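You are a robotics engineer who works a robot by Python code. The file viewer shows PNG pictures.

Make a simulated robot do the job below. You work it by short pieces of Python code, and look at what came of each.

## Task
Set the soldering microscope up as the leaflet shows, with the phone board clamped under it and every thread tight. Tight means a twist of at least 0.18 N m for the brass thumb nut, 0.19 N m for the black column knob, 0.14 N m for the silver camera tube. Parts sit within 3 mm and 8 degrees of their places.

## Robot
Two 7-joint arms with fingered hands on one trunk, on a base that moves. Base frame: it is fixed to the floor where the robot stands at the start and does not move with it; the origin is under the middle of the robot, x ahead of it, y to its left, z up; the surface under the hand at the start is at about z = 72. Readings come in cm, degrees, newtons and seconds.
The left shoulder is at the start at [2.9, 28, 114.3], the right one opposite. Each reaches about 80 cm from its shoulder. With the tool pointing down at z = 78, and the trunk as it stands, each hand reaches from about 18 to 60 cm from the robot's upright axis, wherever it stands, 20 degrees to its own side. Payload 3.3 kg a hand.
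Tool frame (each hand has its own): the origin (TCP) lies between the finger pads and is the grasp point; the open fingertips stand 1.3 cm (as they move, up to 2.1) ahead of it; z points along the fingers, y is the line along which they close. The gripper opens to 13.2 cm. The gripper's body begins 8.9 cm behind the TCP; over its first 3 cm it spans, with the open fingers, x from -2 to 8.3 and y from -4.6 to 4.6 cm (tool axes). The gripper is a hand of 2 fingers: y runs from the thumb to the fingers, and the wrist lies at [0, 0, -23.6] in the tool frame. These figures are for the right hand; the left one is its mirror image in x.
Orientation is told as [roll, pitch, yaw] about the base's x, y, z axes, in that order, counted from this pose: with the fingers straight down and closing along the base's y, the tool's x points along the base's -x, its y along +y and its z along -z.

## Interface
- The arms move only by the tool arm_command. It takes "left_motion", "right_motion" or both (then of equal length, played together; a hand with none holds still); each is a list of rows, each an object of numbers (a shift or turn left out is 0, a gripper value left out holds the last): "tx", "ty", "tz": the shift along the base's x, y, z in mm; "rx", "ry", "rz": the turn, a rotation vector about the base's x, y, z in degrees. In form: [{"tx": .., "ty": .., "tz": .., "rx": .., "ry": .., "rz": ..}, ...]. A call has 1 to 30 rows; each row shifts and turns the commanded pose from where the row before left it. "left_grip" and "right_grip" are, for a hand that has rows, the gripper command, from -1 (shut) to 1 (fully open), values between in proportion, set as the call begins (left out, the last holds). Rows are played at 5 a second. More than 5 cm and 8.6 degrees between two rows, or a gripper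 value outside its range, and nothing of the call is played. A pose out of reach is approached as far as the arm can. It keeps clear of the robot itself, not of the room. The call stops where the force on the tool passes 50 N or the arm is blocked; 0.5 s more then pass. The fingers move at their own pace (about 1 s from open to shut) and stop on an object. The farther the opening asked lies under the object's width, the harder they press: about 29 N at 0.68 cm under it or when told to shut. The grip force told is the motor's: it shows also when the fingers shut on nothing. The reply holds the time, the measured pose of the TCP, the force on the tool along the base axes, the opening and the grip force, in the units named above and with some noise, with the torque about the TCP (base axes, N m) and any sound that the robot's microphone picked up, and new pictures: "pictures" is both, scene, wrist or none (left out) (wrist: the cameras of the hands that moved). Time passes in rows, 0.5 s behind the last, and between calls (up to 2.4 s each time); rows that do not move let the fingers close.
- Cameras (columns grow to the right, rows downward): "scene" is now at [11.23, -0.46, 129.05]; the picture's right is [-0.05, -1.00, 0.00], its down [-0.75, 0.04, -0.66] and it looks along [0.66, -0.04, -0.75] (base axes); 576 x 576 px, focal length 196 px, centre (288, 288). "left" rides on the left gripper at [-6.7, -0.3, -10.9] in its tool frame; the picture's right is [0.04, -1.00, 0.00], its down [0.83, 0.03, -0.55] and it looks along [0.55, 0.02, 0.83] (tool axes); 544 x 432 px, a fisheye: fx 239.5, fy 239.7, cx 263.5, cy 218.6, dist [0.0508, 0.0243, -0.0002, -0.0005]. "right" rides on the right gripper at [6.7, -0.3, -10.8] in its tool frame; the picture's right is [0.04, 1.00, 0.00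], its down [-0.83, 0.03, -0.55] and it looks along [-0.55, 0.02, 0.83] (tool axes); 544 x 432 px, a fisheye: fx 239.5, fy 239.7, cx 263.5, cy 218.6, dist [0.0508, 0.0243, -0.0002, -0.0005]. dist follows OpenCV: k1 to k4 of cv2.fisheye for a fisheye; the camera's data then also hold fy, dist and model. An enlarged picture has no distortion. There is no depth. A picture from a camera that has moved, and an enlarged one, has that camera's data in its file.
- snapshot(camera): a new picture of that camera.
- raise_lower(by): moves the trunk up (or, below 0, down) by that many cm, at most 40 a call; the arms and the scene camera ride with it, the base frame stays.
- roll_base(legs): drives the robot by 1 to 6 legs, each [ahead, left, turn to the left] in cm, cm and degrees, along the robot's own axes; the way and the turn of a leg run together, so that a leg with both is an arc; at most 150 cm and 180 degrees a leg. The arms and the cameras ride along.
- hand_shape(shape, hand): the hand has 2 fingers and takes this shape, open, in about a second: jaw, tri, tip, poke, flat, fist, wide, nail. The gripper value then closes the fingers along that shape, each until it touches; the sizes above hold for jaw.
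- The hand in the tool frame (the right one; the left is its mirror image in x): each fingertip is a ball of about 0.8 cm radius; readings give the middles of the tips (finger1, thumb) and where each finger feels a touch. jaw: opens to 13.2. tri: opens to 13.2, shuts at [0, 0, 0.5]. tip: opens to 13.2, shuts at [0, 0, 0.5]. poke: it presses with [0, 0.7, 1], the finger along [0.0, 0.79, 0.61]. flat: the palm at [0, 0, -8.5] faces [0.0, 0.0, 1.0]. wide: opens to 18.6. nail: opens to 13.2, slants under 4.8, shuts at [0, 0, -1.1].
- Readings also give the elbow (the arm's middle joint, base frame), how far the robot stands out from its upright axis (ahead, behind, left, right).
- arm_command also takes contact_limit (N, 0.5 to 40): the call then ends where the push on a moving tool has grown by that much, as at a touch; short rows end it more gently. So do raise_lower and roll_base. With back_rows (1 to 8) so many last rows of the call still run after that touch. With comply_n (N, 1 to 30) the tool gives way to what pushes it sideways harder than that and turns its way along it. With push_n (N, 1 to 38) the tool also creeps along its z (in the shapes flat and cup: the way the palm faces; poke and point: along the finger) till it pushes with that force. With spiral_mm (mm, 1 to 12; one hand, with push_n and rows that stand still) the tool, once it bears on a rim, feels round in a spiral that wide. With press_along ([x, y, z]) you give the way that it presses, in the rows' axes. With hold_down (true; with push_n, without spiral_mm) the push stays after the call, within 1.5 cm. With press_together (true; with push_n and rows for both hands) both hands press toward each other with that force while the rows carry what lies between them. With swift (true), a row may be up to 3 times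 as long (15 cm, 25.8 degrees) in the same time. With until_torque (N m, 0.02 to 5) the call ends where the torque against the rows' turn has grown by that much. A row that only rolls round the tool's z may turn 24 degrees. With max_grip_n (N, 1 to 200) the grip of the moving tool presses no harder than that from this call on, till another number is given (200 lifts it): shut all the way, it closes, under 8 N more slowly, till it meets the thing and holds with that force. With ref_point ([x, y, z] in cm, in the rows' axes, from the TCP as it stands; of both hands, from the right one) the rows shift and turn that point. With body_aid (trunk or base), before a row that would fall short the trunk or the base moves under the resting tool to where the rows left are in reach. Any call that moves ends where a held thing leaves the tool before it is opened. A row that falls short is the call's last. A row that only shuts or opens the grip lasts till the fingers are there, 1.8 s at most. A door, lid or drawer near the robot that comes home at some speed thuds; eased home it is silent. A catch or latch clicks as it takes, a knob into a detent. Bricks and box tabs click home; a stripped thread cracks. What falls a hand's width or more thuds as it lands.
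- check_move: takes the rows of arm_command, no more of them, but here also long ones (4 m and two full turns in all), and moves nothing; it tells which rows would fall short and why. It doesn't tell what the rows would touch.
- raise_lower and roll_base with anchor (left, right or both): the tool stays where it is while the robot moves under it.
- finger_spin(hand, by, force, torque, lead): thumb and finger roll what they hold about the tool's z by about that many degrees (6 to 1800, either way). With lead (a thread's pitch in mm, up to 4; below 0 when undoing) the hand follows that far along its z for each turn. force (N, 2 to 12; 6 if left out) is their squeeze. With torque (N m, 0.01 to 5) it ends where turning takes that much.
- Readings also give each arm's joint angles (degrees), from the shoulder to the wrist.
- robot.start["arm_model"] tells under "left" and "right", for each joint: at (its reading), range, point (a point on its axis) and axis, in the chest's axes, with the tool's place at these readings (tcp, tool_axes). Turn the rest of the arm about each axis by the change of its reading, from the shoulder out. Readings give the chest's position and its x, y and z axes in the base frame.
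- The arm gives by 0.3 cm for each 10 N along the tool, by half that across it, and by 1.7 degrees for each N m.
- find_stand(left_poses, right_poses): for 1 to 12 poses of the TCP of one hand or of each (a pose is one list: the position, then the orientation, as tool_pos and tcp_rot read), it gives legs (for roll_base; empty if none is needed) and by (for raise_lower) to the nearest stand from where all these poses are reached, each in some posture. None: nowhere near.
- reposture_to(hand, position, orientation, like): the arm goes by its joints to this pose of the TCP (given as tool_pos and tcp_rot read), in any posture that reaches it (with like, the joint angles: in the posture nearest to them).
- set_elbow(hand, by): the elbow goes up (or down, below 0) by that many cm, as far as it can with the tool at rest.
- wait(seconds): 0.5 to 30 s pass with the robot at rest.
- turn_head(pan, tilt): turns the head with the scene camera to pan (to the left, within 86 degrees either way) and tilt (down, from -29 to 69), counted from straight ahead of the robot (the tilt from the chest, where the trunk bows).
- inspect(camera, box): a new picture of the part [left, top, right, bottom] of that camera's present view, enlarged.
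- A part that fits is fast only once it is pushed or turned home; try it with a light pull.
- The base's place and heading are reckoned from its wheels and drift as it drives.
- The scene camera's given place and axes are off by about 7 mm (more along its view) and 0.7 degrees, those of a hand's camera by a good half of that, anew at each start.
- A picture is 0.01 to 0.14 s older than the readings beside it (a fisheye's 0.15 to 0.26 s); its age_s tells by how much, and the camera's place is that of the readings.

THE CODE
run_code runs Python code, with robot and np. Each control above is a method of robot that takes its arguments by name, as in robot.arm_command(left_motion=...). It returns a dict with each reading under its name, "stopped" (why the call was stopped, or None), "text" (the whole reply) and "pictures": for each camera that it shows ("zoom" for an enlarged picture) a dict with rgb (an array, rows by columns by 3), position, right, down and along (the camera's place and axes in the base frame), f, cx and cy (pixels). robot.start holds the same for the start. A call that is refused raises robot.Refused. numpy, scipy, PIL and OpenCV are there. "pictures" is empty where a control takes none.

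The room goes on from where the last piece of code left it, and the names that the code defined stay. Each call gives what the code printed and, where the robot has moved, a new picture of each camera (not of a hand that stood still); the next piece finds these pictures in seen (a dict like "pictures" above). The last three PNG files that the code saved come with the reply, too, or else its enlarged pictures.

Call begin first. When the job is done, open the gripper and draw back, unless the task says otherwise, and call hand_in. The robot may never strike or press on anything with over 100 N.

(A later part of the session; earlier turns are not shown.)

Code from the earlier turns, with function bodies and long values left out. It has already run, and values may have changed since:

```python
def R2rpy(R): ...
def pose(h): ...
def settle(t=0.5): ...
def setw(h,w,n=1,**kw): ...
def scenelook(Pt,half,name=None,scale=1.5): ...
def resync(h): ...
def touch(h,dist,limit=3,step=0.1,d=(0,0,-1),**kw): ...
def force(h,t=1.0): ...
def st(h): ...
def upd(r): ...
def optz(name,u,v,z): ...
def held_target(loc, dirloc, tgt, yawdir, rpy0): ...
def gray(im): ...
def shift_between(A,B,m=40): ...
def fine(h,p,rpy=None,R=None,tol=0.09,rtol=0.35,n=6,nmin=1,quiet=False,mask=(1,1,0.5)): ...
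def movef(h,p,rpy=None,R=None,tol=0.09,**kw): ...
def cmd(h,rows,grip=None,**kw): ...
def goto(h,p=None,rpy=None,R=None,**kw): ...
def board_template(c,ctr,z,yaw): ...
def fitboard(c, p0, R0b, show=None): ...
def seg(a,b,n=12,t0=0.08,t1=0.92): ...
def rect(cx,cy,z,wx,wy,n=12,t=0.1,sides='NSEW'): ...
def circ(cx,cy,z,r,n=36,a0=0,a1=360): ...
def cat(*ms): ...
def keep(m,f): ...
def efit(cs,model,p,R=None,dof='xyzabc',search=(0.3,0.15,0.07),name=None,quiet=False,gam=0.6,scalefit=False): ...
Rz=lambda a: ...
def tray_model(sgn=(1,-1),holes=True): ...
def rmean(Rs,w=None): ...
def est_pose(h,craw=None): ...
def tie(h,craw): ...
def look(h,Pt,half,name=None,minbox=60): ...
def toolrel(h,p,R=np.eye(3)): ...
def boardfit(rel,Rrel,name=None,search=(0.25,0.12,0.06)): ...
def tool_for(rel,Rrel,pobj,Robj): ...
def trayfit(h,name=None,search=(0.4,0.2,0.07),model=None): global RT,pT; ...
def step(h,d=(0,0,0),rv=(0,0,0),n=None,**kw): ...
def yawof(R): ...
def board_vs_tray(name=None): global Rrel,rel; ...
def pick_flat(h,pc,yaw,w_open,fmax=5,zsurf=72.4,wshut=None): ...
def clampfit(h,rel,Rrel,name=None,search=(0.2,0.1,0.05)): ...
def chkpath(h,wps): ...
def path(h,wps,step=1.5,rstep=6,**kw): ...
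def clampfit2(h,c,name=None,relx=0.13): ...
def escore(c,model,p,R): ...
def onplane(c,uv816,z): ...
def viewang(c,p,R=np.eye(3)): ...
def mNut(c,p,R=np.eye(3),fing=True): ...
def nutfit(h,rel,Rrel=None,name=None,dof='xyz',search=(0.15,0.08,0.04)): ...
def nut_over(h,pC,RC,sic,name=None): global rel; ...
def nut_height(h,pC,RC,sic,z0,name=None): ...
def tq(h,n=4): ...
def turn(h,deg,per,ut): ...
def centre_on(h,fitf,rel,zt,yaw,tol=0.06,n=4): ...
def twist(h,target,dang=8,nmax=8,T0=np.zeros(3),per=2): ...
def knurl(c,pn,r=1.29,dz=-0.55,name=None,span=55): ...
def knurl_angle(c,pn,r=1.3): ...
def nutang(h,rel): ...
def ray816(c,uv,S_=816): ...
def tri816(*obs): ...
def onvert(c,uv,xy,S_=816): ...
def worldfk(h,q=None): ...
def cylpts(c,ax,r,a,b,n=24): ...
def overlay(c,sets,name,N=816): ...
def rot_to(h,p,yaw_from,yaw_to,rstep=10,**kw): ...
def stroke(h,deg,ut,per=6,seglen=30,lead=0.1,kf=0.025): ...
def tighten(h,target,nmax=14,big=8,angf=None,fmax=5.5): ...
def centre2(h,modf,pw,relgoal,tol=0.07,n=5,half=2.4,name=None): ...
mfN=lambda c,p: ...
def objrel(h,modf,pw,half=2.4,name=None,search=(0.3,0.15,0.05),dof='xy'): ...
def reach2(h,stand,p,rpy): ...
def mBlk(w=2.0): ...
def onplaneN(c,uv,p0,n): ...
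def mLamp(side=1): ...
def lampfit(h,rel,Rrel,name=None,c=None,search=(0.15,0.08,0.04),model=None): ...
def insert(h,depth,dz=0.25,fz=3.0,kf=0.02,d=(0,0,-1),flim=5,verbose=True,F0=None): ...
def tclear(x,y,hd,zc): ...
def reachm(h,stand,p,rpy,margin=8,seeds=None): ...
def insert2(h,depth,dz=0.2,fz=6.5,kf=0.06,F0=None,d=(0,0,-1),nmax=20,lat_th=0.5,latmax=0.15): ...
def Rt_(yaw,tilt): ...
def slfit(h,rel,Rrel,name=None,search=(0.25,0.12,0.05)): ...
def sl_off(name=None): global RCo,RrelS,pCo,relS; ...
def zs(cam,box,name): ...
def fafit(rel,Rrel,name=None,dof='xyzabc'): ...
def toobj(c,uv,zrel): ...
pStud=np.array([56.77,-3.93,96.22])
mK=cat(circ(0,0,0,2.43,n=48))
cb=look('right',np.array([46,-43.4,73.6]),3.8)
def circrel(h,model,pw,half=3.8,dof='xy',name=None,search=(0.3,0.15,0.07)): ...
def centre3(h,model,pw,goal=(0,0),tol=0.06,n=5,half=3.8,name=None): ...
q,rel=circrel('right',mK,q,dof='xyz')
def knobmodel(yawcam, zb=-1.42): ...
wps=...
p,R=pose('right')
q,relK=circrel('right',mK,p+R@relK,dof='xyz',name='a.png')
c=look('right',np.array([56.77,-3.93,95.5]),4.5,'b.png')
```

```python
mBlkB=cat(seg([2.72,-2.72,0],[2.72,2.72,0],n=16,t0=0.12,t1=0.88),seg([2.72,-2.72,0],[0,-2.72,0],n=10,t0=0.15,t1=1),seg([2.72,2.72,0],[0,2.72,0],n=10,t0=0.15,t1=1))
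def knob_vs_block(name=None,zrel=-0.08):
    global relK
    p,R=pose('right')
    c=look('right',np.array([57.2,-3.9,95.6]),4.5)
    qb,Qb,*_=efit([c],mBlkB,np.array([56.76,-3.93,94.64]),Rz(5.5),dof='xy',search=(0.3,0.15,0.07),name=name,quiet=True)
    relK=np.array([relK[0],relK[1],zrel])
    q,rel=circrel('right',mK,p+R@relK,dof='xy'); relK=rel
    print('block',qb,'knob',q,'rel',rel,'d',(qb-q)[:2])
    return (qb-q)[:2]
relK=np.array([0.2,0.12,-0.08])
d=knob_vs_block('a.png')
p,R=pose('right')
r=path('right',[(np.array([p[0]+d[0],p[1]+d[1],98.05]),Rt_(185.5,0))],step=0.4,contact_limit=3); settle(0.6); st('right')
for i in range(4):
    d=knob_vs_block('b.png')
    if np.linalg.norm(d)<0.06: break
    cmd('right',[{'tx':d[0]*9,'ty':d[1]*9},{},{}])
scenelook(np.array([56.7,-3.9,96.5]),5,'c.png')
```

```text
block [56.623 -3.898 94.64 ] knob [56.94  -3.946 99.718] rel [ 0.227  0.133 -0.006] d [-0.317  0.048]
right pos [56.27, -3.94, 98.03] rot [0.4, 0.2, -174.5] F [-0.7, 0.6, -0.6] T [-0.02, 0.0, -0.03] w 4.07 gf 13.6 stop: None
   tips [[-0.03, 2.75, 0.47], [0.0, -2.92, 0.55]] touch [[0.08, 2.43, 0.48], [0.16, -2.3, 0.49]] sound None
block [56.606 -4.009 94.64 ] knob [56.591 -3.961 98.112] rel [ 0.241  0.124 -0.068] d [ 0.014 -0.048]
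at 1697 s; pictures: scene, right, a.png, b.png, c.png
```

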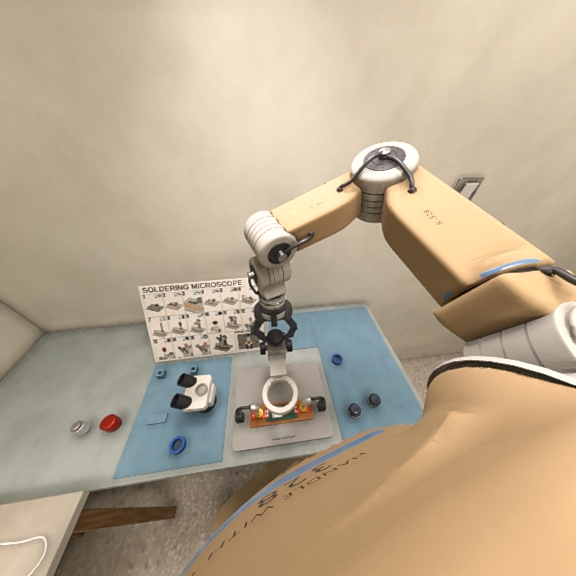

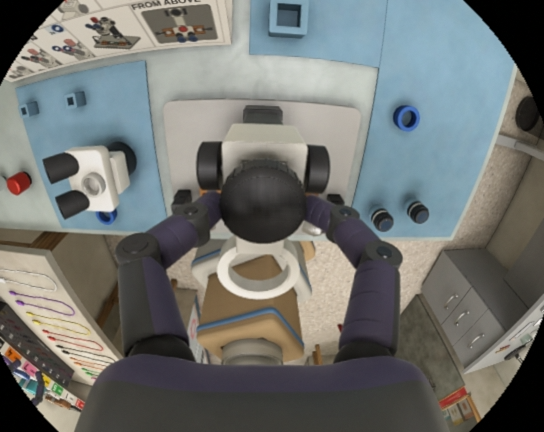

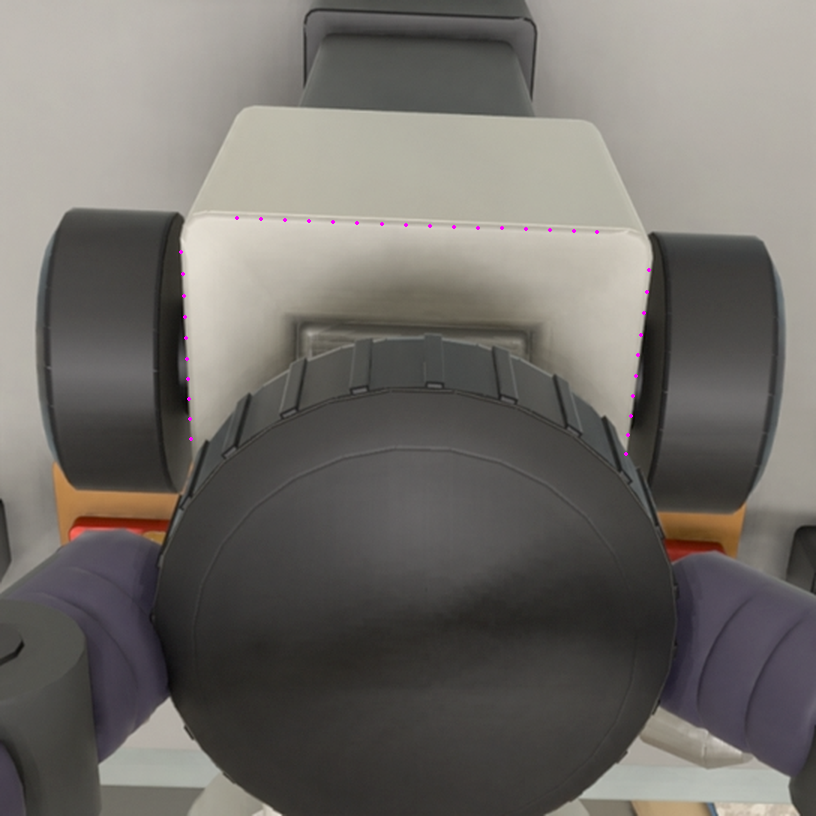

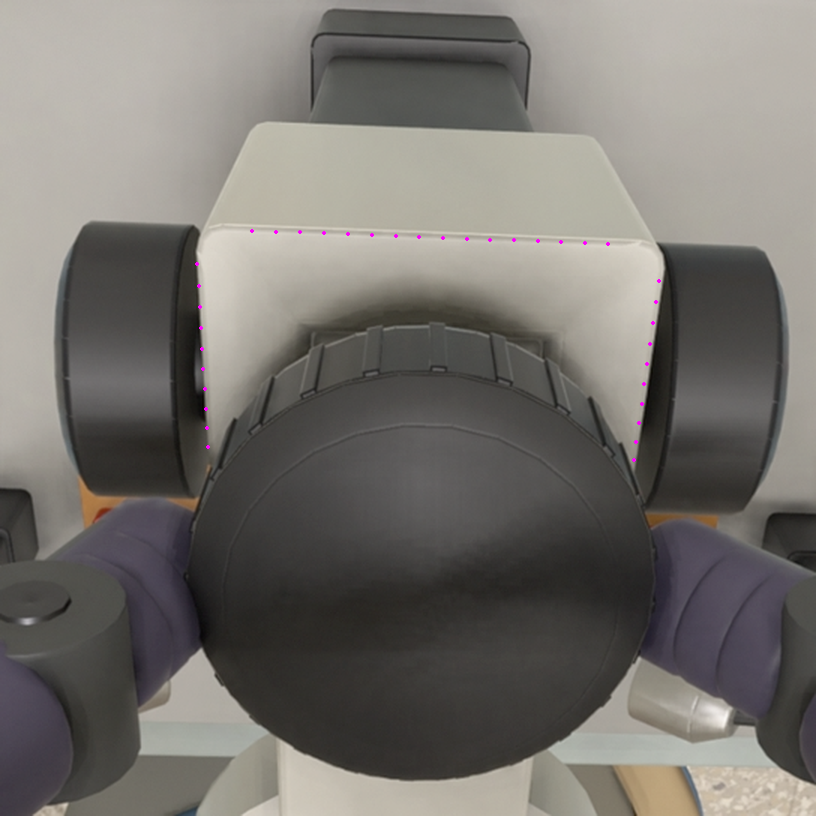

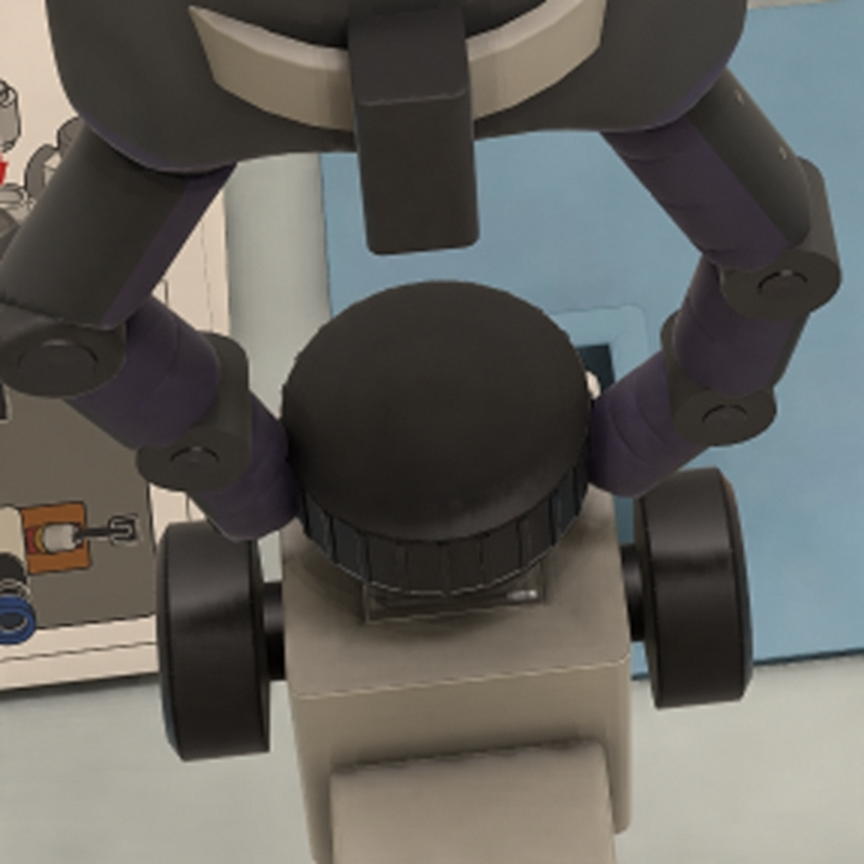

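```python
c=look('right',np.array([57.2,-3.9,95.6]),4.5,'a.png')
p,R=pose('right')
mBlkC=cat(seg([2.75,-2.72,-0.1],[2.75,2.72,-0.1],n=16,t0=0.12,t1=0.88),seg([2.72,-2.72,0],[0,-2.72,0],n=10,t0=0.15,t1=1),seg([2.72,2.72,0],[0,2.72,0],n=10,t0=0.15,t1=1))
E=Rz(5.5)
for nm,uv,z,off in [('bore back L',(320,332),94.56,1.42),('bore back R',(535,341),94.56,1.42),('back top',(430,232),94.54,2.75),('back inner',(430,238),94.64,2.62),('back bottom',(430,128),89.3,2.75)]:
    v=E.T@(onplane(c,uv,z)-pStud); print(nm,v[0]-off)
for nm,uv,z in [('kb bottom',(425,326),96.6),('kb top back',(425,373),98.1),('kb top front',(415,779),98.1)]:
    v=E.T@(onplane(c,uv,z)-pStud); print(nm,v)
print(E.T@(p-pStud))
```

```text
bore back L -0.07176416935366126
bore back R -0.08992281275106029
back top -0.1670298969793378
back inner -0.07908017459983219
back bottom -0.0034729853451427317
kb bottom [2.157 0.019 0.38 ]
kb top back [2.21  0.041 1.88 ]
kb top front [-2.688 -0.044  1.88 ]
[-0.499  0.038  1.81 ]
at 1697 s; pictures: a.png
```

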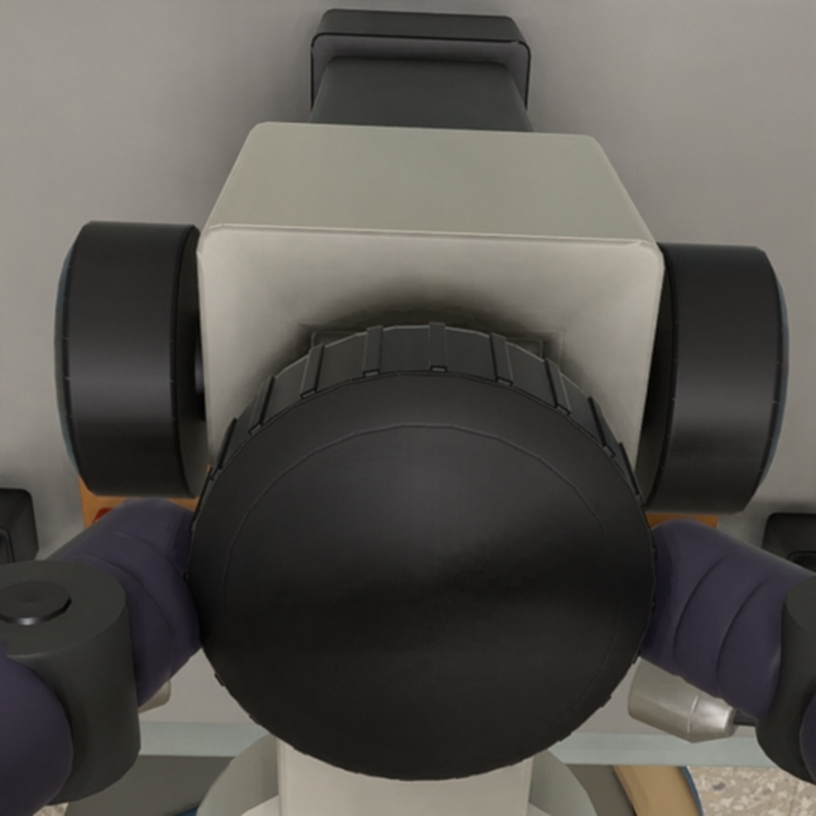

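```python
cmd('right',[{'tx':1.8,'ty':-0.3},{},{}]); print(pose('right')[0])
T0,F0=tq('right',5); print(T0,F0)
insert('right',1.6,dz=0.15,fz=3.0,F0=F0); st('right')
d=knob_vs_block('b.png')
scenelook(np.array([56.7,-3.9,96.5]),5,'c.png')
```

```text
[56.37 -3.79 97.93]
[ 0.002  0.004 -0.006] [-0.02  0.14 -0.8 ]
  s 0.06 F [ 1.2 -0.2 -0.7] T [0.0, 0.03, 0.0] 
  s 0.36 F [-0.9 -0.1 -0.2] T [-0.02, 0.03, -0.01] 
  s 0.48 F [-0.5  0.3  0.7] T [-0.01, -0.02, -0.01] 
  s 0.46 F [-0.2  0.8  0.7] T [-0.02, -0.01, 0.0] 
  s 0.71 F [0.1 0.1 0.1] T [-0.02, 0.0, -0.03] 
  s 0.88 F [-0.7  1.   0.1] T [-0.02, 0.02, -0.02] 
  s 0.91 F [-1.  -0.9  2.7] T [-0.01, -0.01, -0.05] 
  s 0.93 F [-1.5 -1.4  3.2] T [-0.02, 0.01, 0.0] 
right pos [56.35, -3.92, 97.01] rot [0.4, 0.2, -174.6] F [-1.5, -1.3, 2.4] T [-0.02, 0.01, 0.0] w 3.97 gf 14.5 stop: None
   tips [[0.01, 2.88, 0.54], [-0.03, -2.81, 0.59]] touch [[0.06, 2.43, 0.51], [0.05, -2.3, 0.53]] sound None
block [56.637 -3.999 94.64 ] knob [56.748 -4.019 97.092] rel [ 0.279  0.193 -0.194] d [-0.111  0.02 ]
at 1706 s; pictures: scene, right, b.png, c.png
```

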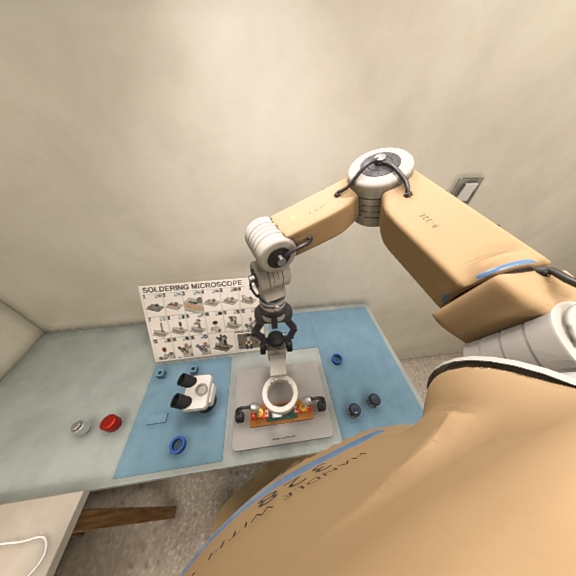

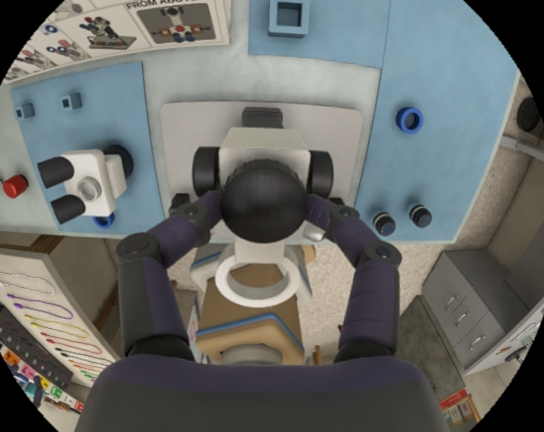

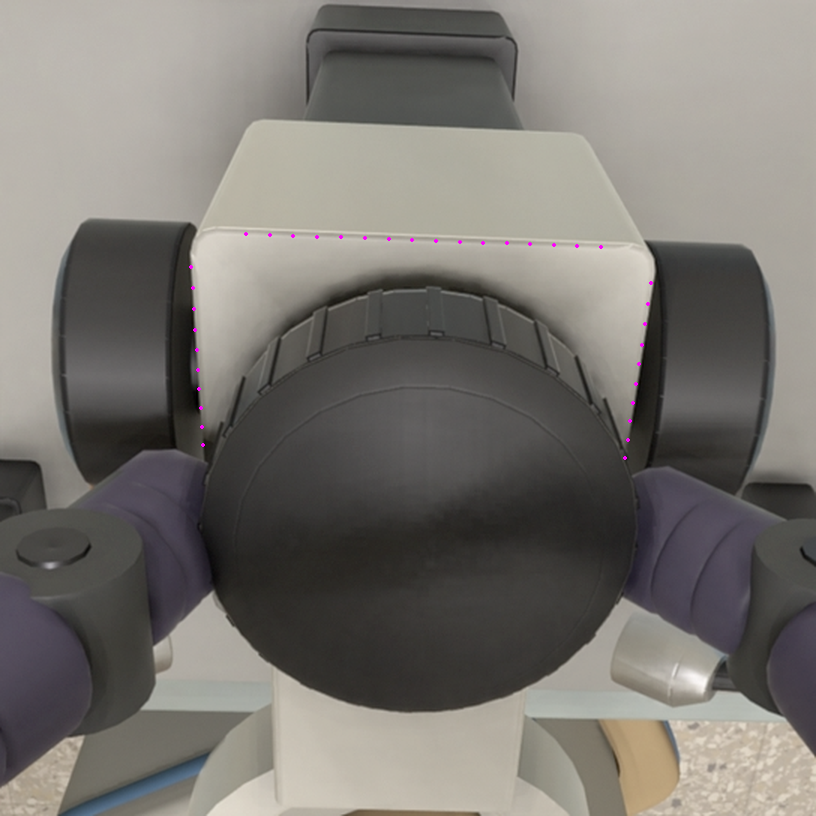

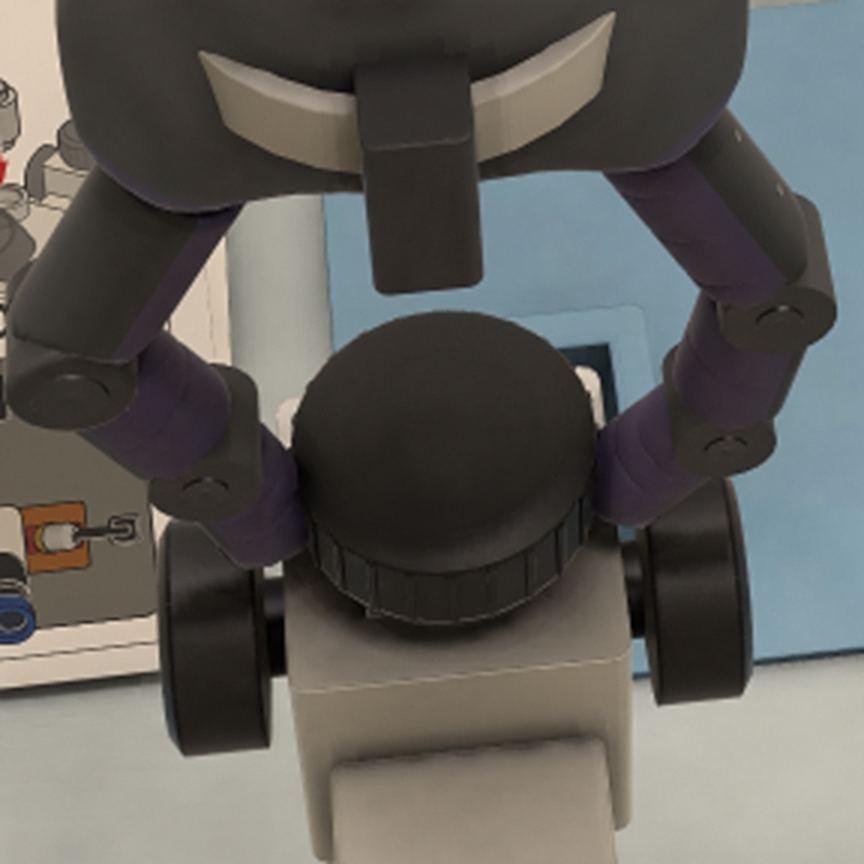

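```python
def screw(h,deg,rel,F0,lead=0.125,seglen=30,per=7.5,fz=2.0,kf=0.02,kz=0.02,tmax=0.15,verbose=True,**kw):
    done=0; T0z=0
    T,F=tq(h,1); F=F-F0
    while done<deg-1e-6:
        a=min(seglen,deg-done); n=int(np.ceil(a/per))
        p,R=pose(h); off=R@np.array([rel[0],rel[1],0.])
        lat=np.clip(F[:2]*kf,-0.08,0.08)*(np.linalg.norm(F[:2])>0.9)
        dz=-lead*a/360+np.clip((F[2]-fz)*kz,-0.05,0.08)
        rows=[]
        for i in range(n):
            o0=Rz(-a*i/n)@off; o1=Rz(-a*(i+1)/n)@off; d=o0-o1
            rows.append({'tx':float(10*(d[0]+lat[0]/n)),'ty':float(10*(d[1]+lat[1]/n)),'tz':float(10*dz/n),'rz':-a/n})
        r=cmd(h,rows+[{}],**kw); done+=a
        T=np.array(r[h+'_ft_torque']); F=np.array(r[h+'_contact_force'])-F0
        p,R=pose(h)
        if verbose: print(' %3d'%done,'yaw %.0f'%R2rpy(R)[2],'p',p,'F',F.round(1),'Tz',T[2],'w',r[h+'_gripper_width'],'j7',r[h+'_joint angles'][6],r.get('stopped') or '', r.get('sound') or '')
        if T[2]>tmax or r.get('stopped') or np.linalg.norm(F[:2])>7: return False
    return True
screw('right',180,np.array([0.24,0.17]),F0); st('right')
```

```text
30 yaw 155 p [56.46 -3.8  96.97] F [-1.   1.4  3. ] Tz 0.03 w 3.97 j7 -41.2  
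  60 yaw 126 p [56.55 -3.6  96.73] F [-0.4  1.8  1.5] Tz 0.05 w 3.97 j7 -11.5  
  90 yaw 95 p [56.79 -3.75 96.93] F [0.3 2.2 3.5] Tz 0.06 w 3.97 j7 17.5  
 120 yaw 65 p [56.98 -3.6  96.84] F [1.3 2.2 5.9] Tz 0.04 w 4.04 j7 47.0  
 150 yaw 36 p [57.14 -3.83 96.82] F [1.8 0.2 2.7] Tz 0.04 w 4.04 j7 77.1  
 180 yaw 6 p [57.04 -4.12 96.82] F [3.4 1.7 1.2] Tz 0.03 w 4.04 j7 107.7  
right pos [57.04, -4.12, 96.82] rot [-0.2, -0.1, 5.6] F [3.4, 1.8, 0.4] T [0.08, 0.0, 0.03] w 4.04 gf 14.1 stop: None
   tips [[0.01, 2.88, 0.54], [-0.03, -2.81, 0.59]] touch [[0.15, 2.41, 0.56], [0.07, -2.33, 0.43]] sound None
at 1714 s; pictures: scene, right
```

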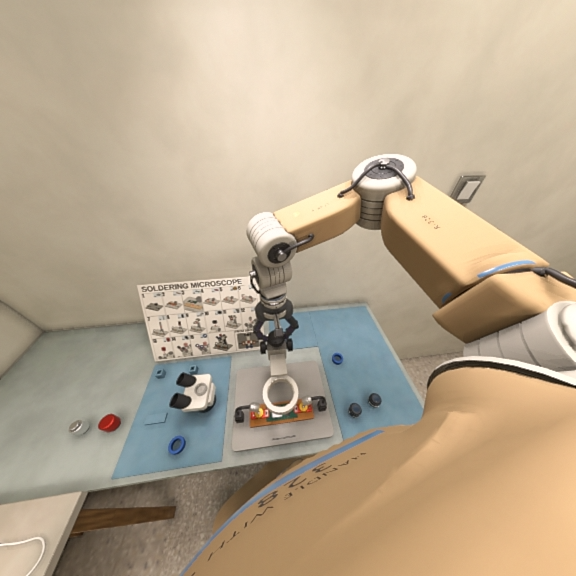

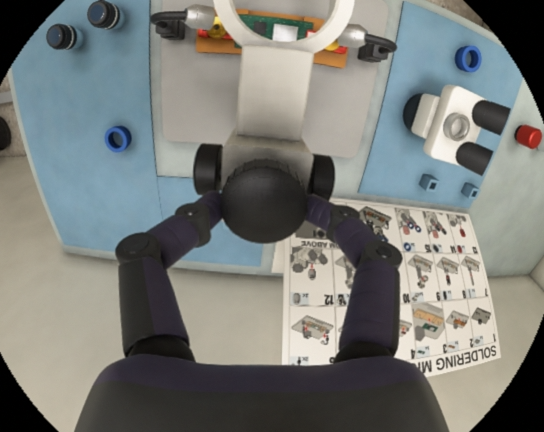

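```python
cmd('right',[{'tx':0.6,'ty':0.3,'tz':1.0},{}]); print(tq('right',2)[1]-F0,pose('right')[0])
cmd('right',[{'tz':1.0},{}]); print(tq('right',2)[1]-F0,pose('right')[0])
cmd('right',[{'tz':-1.0},{}]); print(tq('right',2)[1]-F0,pose('right')[0])
setw('right',6.0,n=2); settle(0.5); st('right')
q,rel=circrel('right',mK,np.array([56.75,-4.0,96.95]),dof='xyz',name='a.png'); print(q,rel)
q,rel=circrel('right',mK,np.array([56.75,-4.0,96.95]),dof='xy'); print(q,rel)
cs0=scenelook(np.array([56.7,-3.9,96]),5,'c.png')
```

```text
[2.02 1.26 0.8 ] [57.05 -4.11 96.82]
[ 3.92  2.16 -0.7 ] [57.03 -4.14 96.84]
[2.47 0.81 0.65] [57.05 -4.09 96.82]
right pos [57.23, -3.99, 96.86] rot [-0.3, 0.0, 5.6] F [-0.8, -0.4, 0.3] T [0.02, -0.01, -0.05] w 6.07 gf 0.1 stop: None
   tips [[-0.04, 3.98, 0.53], [0.03, -3.84, 0.45]] touch None sound None
[56.901 -3.837 97.057] [ 0.176  0.213 -0.161]
[56.988 -3.829 96.95 ] [ 0.088  0.211 -0.054]
at 1720 s; pictures: scene, right, a.png, c.png
```

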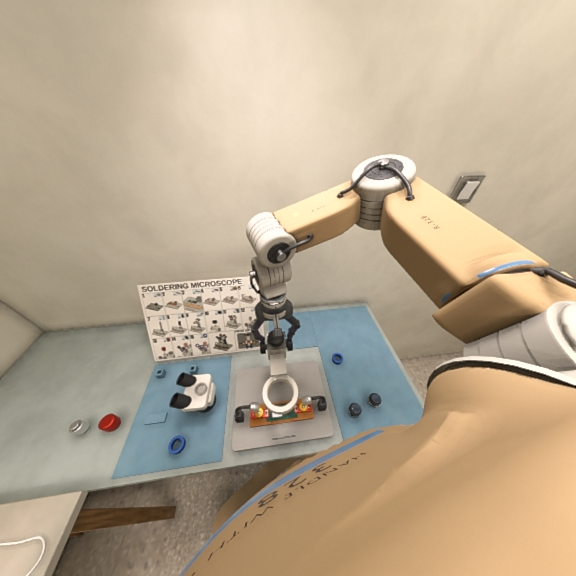

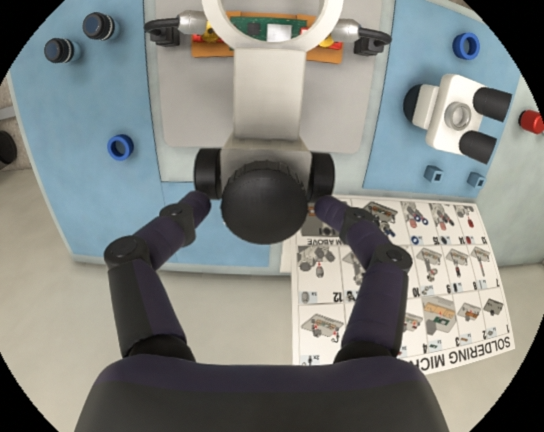

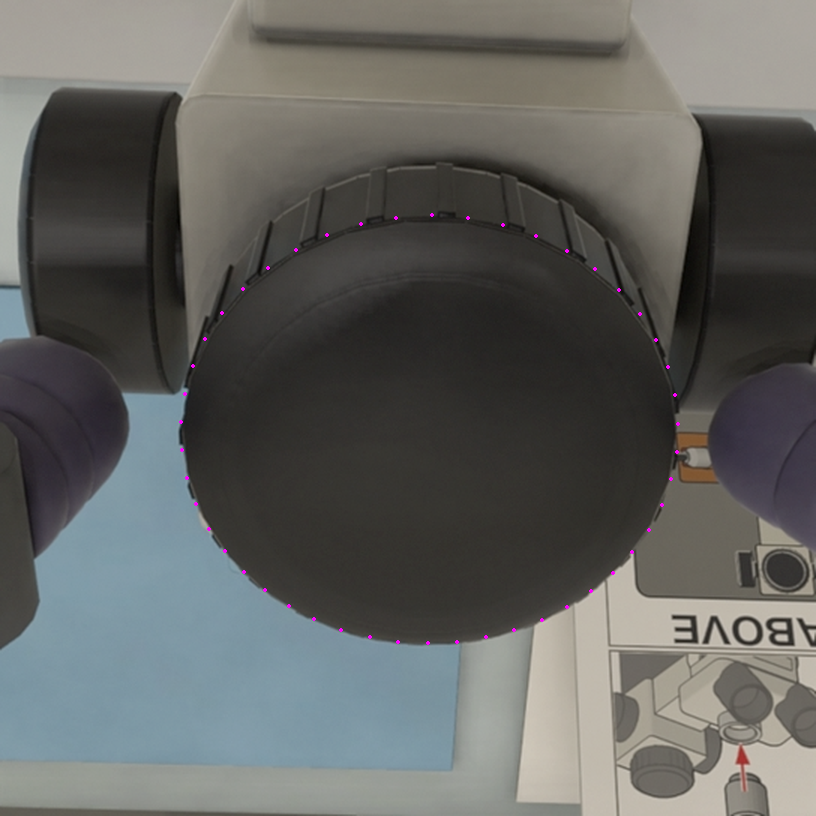

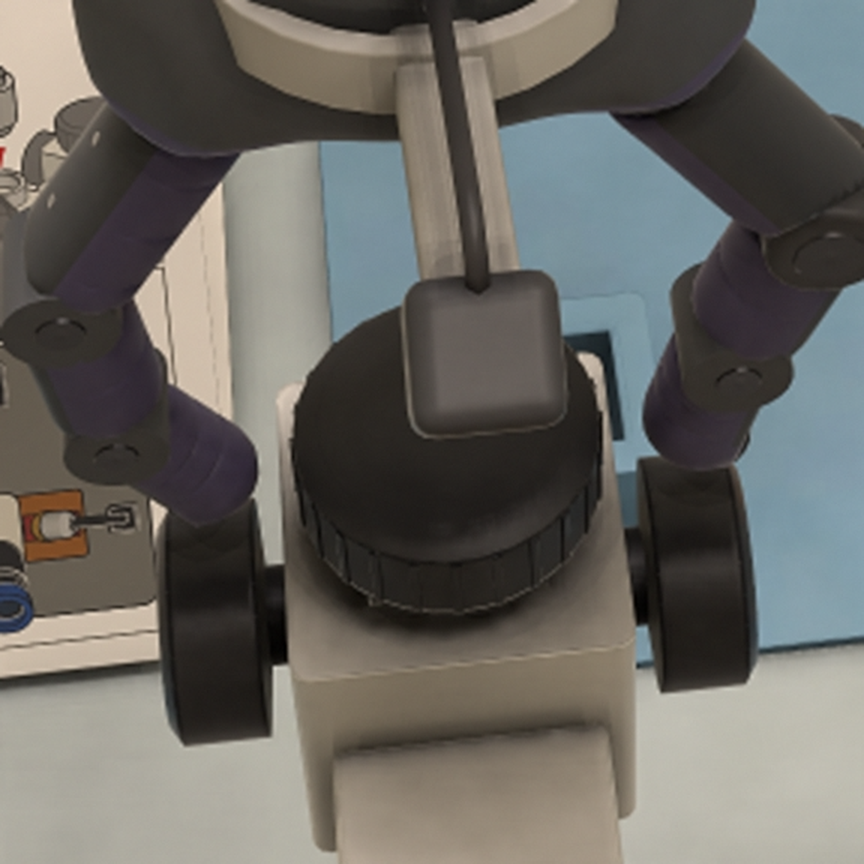

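```python
def unwrap_yaw(h,ref):
    y=R2rpy(pose(h)[1])[2]
    return y+360*np.round((ref-y)/360)
def spin_open(h,y_from,y_to,pc,per=12):
    n=int(np.ceil(abs(y_to-y_from)/60))
    wps=[(pc,Rt_(y_from+(y_to-y_from)*(i+1)/n,0)) for i in range(n)]
    return path(h,wps,step=1.0,rstep=8)
def knob_stroke(zk,y_now,deg=270,y0=255,grip=12,lead=0.15,tmax=0.13):
    spin_open('right',y_now,y0,np.array([56.82,-3.9,zk])); settle(0.4)
    qz,rel=circrel('right',mK,np.array([56.8,-3.92,zk]),dof='xyz'); print('free fit',qz,rel)
    q,rel=centre3('right',mK,np.array([56.8,-3.92,zk]),goal=(0.06,0.13),tol=0.08,n=3)
    T0,F0=tq('right',3)
    setw('right',5.3,n=1); r=cmd('right',[{}]*3,grip=-1,max_grip_n=grip)
    ok=screw('right',deg,np.array([0.03,0.03]),F0,lead=lead,seglen=45,fz=1.0,tmax=tmax)
    y=unwrap_yaw('right',y0-deg/2)
    return ok,y
ok,ynow=knob_stroke(97.0,5.6)
setw('right',6.0,n=2); settle(0.4)
print(circrel('right',mK,np.array([56.9,-3.9,96.9]),dof='xyz',name='a.png'))
cs1=scenelook(np.array([56.7,-3.9,96]),5,'c.png')
```

```text
Traceback (most recent call last):
  File "code235", line 17, in <module>
    ok,ynow=knob_stroke(97.0,5.6)
            ~~~~~~~~~~~^^^^^^^^^^
  File "code235", line 9, in knob_stroke
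    spin_open('right',y_now,y0,np.array([56.82,-3.9,zk])); settle(0.4)
                                                           ~~~~~~^^^^^
  File "code24", line 20, in settle
    def settle(t=0.5): return upd(robot.wait(seconds=t))
                                  ~~~~~~~~~~^^^^^^^^^^^
Refused: 0.4 is not a number from 0.5 to 30
at 1728 s; pictures: scene, right
```

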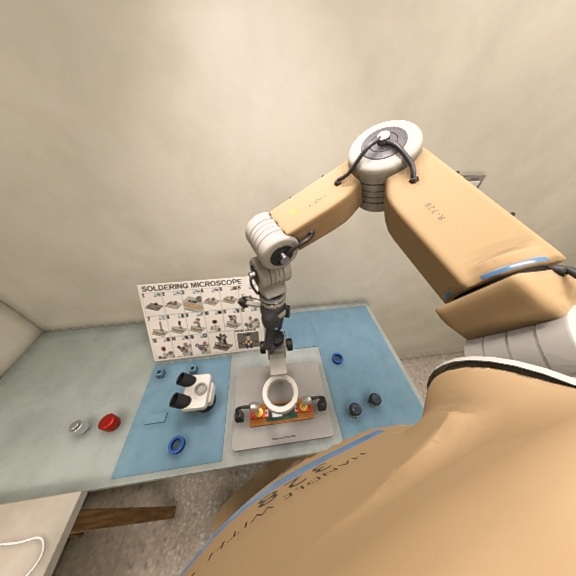

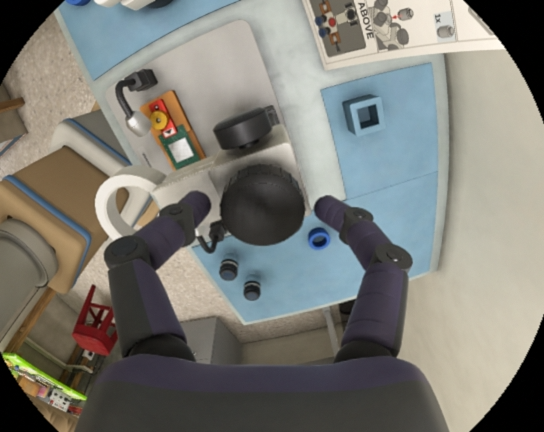

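```python
def knob_stroke(zk,y_now,deg=270,y0=255,grip=12,lead=0.15,tmax=0.13):
    if abs(y_now-y0)>2: spin_open('right',y_now,y0,np.array([56.82,-3.9,zk]))
    settle(0.5)
    qz,rel=circrel('right',mK,np.array([56.8,-3.92,zk]),dof='xyz'); print('free fit',qz,rel)
    q,rel=centre3('right',mK,np.array([56.8,-3.92,zk]),goal=(0.06,0.13),tol=0.08,n=3)
    T0,F0=tq('right',3)
    setw('right',5.3,n=1); r=cmd('right',[{}]*3,grip=-1,max_grip_n=grip)
    ok=screw('right',deg,np.array([0.03,0.03]),F0,lead=lead,seglen=45,fz=1.0,tmax=tmax)
    y=unwrap_yaw('right',y0-deg/2)
    return ok,y
ok,ynow=knob_stroke(97.0,255)
setw('right',6.0,n=2); settle(0.5)
print(circrel('right',mK,np.array([56.9,-3.9,96.9]),dof='xyz',name='a.png'))
cs1=scenelook(np.array([56.7,-3.9,96]),5,'c.png')
```

```text
free fit [56.748 -4.127 96.92 ] [-0.227  0.145  0.108]
 rel [-0.165  0.146  0.028] obj [56.765 -4.068 97.   ]
 rel [0.022 0.148 0.044] obj [56.883 -4.079 97.   ]
  45 yaw -150 p [56.61 -4.01 96.88] F [-0.7 -1.  -1.5] Tz 0.02 w 4.11 j7 -94.1  
  90 yaw 165 p [56.56 -3.96 96.83] F [0.5 1.2 2.3] Tz 0.05 w 4.15 j7 -49.8  
 135 yaw 120 p [56.63 -3.97 96.85] F [-0.9  2.5 -0.5] Tz 0.04 w 4.15 j7 -5.6  
 180 yaw 75 p [56.9  -3.9  96.96] F [0.1 2.2 1.3] Tz 0.02 w 4.15 j7 38.6  
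 225 yaw 30 p [56.99 -3.95 96.93] F [ 2.2  1.1 -0. ] Tz 0.03 w 4.17 j7 83.6  
 270 yaw -15 p [56.96 -3.95 96.9 ] F [4.4 0.1 0.6] Tz 0.04 w 4.17 j7 129.6  
(array([57.015, -3.87 , 96.924]), array([-0.125,  0.112, -0.035]))
at 1745 s; pictures: scene, right, a.png, c.png
```

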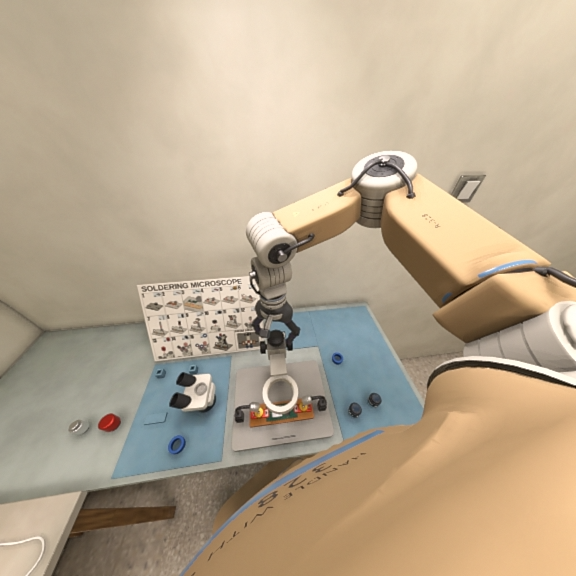

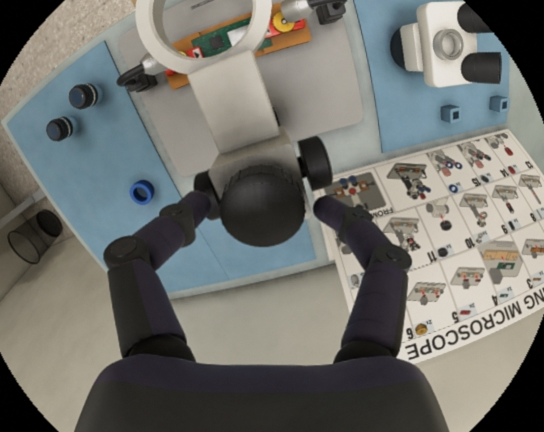

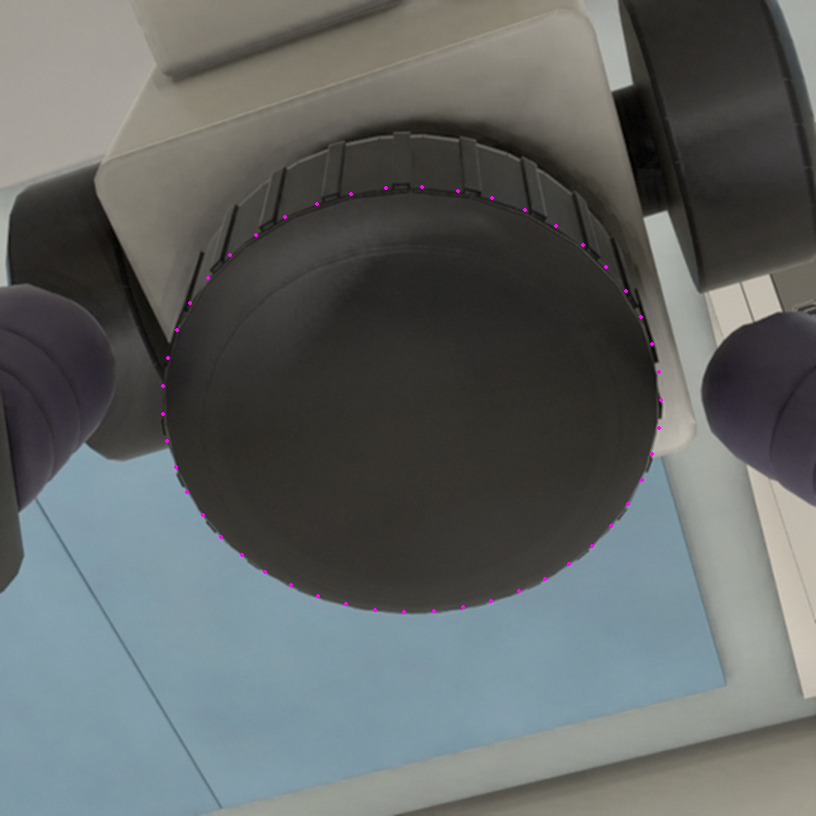

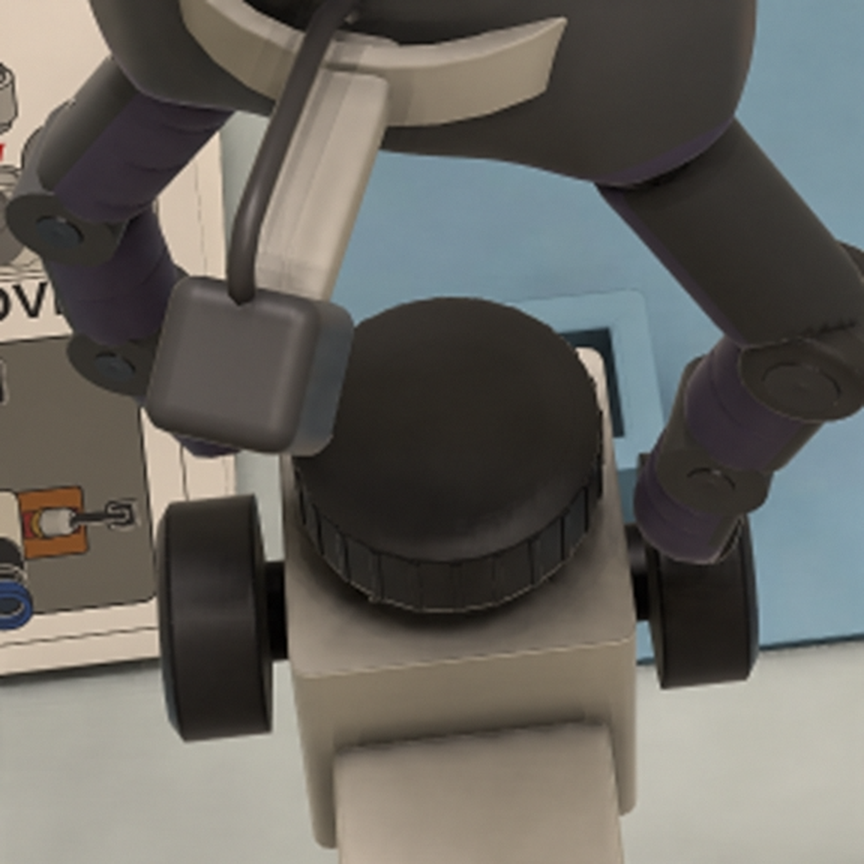

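```python
zk=96.9
for k in range(4):
    ok,ynow=knob_stroke(zk,ynow,lead=0.12)
    if not ok: break
    setw('right',6.0,n=2); settle(0.5)
    q,rel=circrel('right',mK,np.array([56.95,-3.87,zk-0.09]),dof='xyz'); print('END',q,rel)
    zk-=0.09
st('right')
cs2=scenelook(np.array([56.7,-3.9,96]),5,'c.png')
```

```text
free fit [56.835 -4.126 96.87 ] [-0.169  0.171 -0.092]
 rel [-0.149  0.172 -0.122] obj [56.842 -4.106 96.9  ]
 rel [-0.019  0.092 -0.19 ] obj [56.826 -4.152 96.9  ]
 rel [ 0.108  0.175 -0.183] obj [56.858 -4.133 96.9  ]
  45 yaw -150 p [56.57 -4.25 96.61] F [-1.2  2.3 -0.6] Tz 0.03 w 4.14 j7 -93.8  
  90 yaw 165 p [56.68 -3.99 96.66] F [-0.6  3.2 -0.5] Tz 0.01 w 4.14 j7 -50.0  
 135 yaw 120 p [56.71 -3.89 96.68] F [1.3 3.4 1.7] Tz 0.01 w 4.14 j7 -6.3  
 180 yaw 75 p [56.81 -3.9  96.73] F [0.9 2.4 0.2] Tz 0.02 w 4.14 j7 39.1  
 225 yaw 30 p [56.8  -3.91 96.7 ] F [4.6 0.1 0.4] Tz 0.05 w 4.14 j7 83.7  
 270 yaw -15 p [57.   -4.12 96.56] F [4.1 0.4 0.9] Tz 0.02 w 4.13 j7 129.6  
END [56.971 -3.823 96.848] [-0.     0.215 -0.229]
free fit [56.796 -4.117 96.825] [-0.403  0.208  0.051]
 rel [-0.412  0.209  0.066] obj [56.794 -4.126 96.81 ]
 rel [0.084 0.151 0.055] obj [56.825 -4.101 96.81 ]
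  45 yaw -150 p [56.69 -4.1  96.73] F [-2.1  1.9  1.1] Tz 0.05 w 4.14 j7 -94.3  
  90 yaw 165 p [56.64 -4.06 96.77] F [-0.5  2.9  0.3] Tz 0.02 w 4.12 j7 -50.2  
 135 yaw 120 p [56.62 -3.85 96.68] F [1.6 4.  1.2] Tz 0.07 w 4.12 j7 -6.2  
 180 yaw 75 p [56.72 -3.91 96.73] F [1.8 2.9 0.4] Tz 0.06 w 4.14 j7 39.3  
 225 yaw 30 p [56.83 -4.02 96.71] F [2.  1.8 1.1] Tz 0.07 w 4.14 j7 83.7  
 270 yaw -15 p [56.86 -4.11 96.72] F [ 3.9  1.2 -0.1] Tz 0.02 w 4.13 j7 129.1  
END [56.924 -3.874 96.707] [-0.091  0.159  0.03 ]
free fit [56.839 -4.126 96.674] [-0.208  0.165  0.12 ]
 rel [-0.175  0.169  0.074] obj [56.851 -4.096 96.72 ]
 rel [0.07  0.07  0.074] obj [56.799 -4.126 96.72 ]
  45 yaw -150 p [56.77 -4.05 96.71] F [-0.8  0.2  0.3] Tz 0.03 w 4.22 j7 -93.7  
  90 yaw 165 p [56.74 -3.93 96.65] F [-1.8  1.4  0.4] Tz 0.07 w 4.22 j7 -49.9  
 135 yaw 120 p [56.78 -3.88 96.65] F [-0.3  2.6 -0.7] Tz 0.06 w 4.22 j7 -5.8  
 180 yaw 75 p [56.84 -3.87 96.64] F [1.3 1.6 2.1] Tz 0.03 w 4.22 j7 38.6  
 225 yaw 30 p [56.86 -3.98 96.68] F [ 2.5  1.5 -0.5] Tz 0.02 w 4.23 j7 84.1  
 270 yaw -15 p [56.87 -4.01 96.66] F [ 3.2 -0.7 -0.6] Tz 0.04 w 4.23 j7 128.9  
END [56.951 -3.907 96.679] [-0.076  0.071 -0.03 ]
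free fit [56.888 -4.177 96.652] [-0.319  0.223 -0.064]
 rel [-0.333  0.223 -0.042] obj [56.884 -4.191 96.63 ]
 rel [ 0.076  0.196 -0.011] obj [56.958 -4.18  96.63 ]
  45 yaw -150 p [56.74 -4.22 96.58] F [0.  1.4 0.3] Tz 0.07 w 4.14 j7 -93.3  
  90 yaw 165 p [56.65 -4.04 96.54] F [-2.3  2.8  0.1] Tz 0.06 w 4.11 j7 -50.3  
 135 yaw 120 p [56.65 -3.94 96.69] F [-1.   5.5 -0. ] Tz 0.03 w 4.11 j7 -6.5  
 180 yaw 75 p [56.7  -4.07 96.42] F [0.6 2.8 2.8] Tz 0.39 w 4.13 j7 38.5  
right pos [56.7, -4.07, 96.42] rot [0.0, -0.1, 75.4] F [0.4, 2.9, 2.7] T [-0.01, 0.02, 0.39] w 4.13 gf 12.0 stop: None
   tips [[0.03, 2.83, 0.48], [0.01, -3.1, 0.54]] touch [[-0.13, 2.31, 0.5], [0.1, -2.41, 0.53]] sound None
at 1839 s; pictures: scene, right, c.png
```

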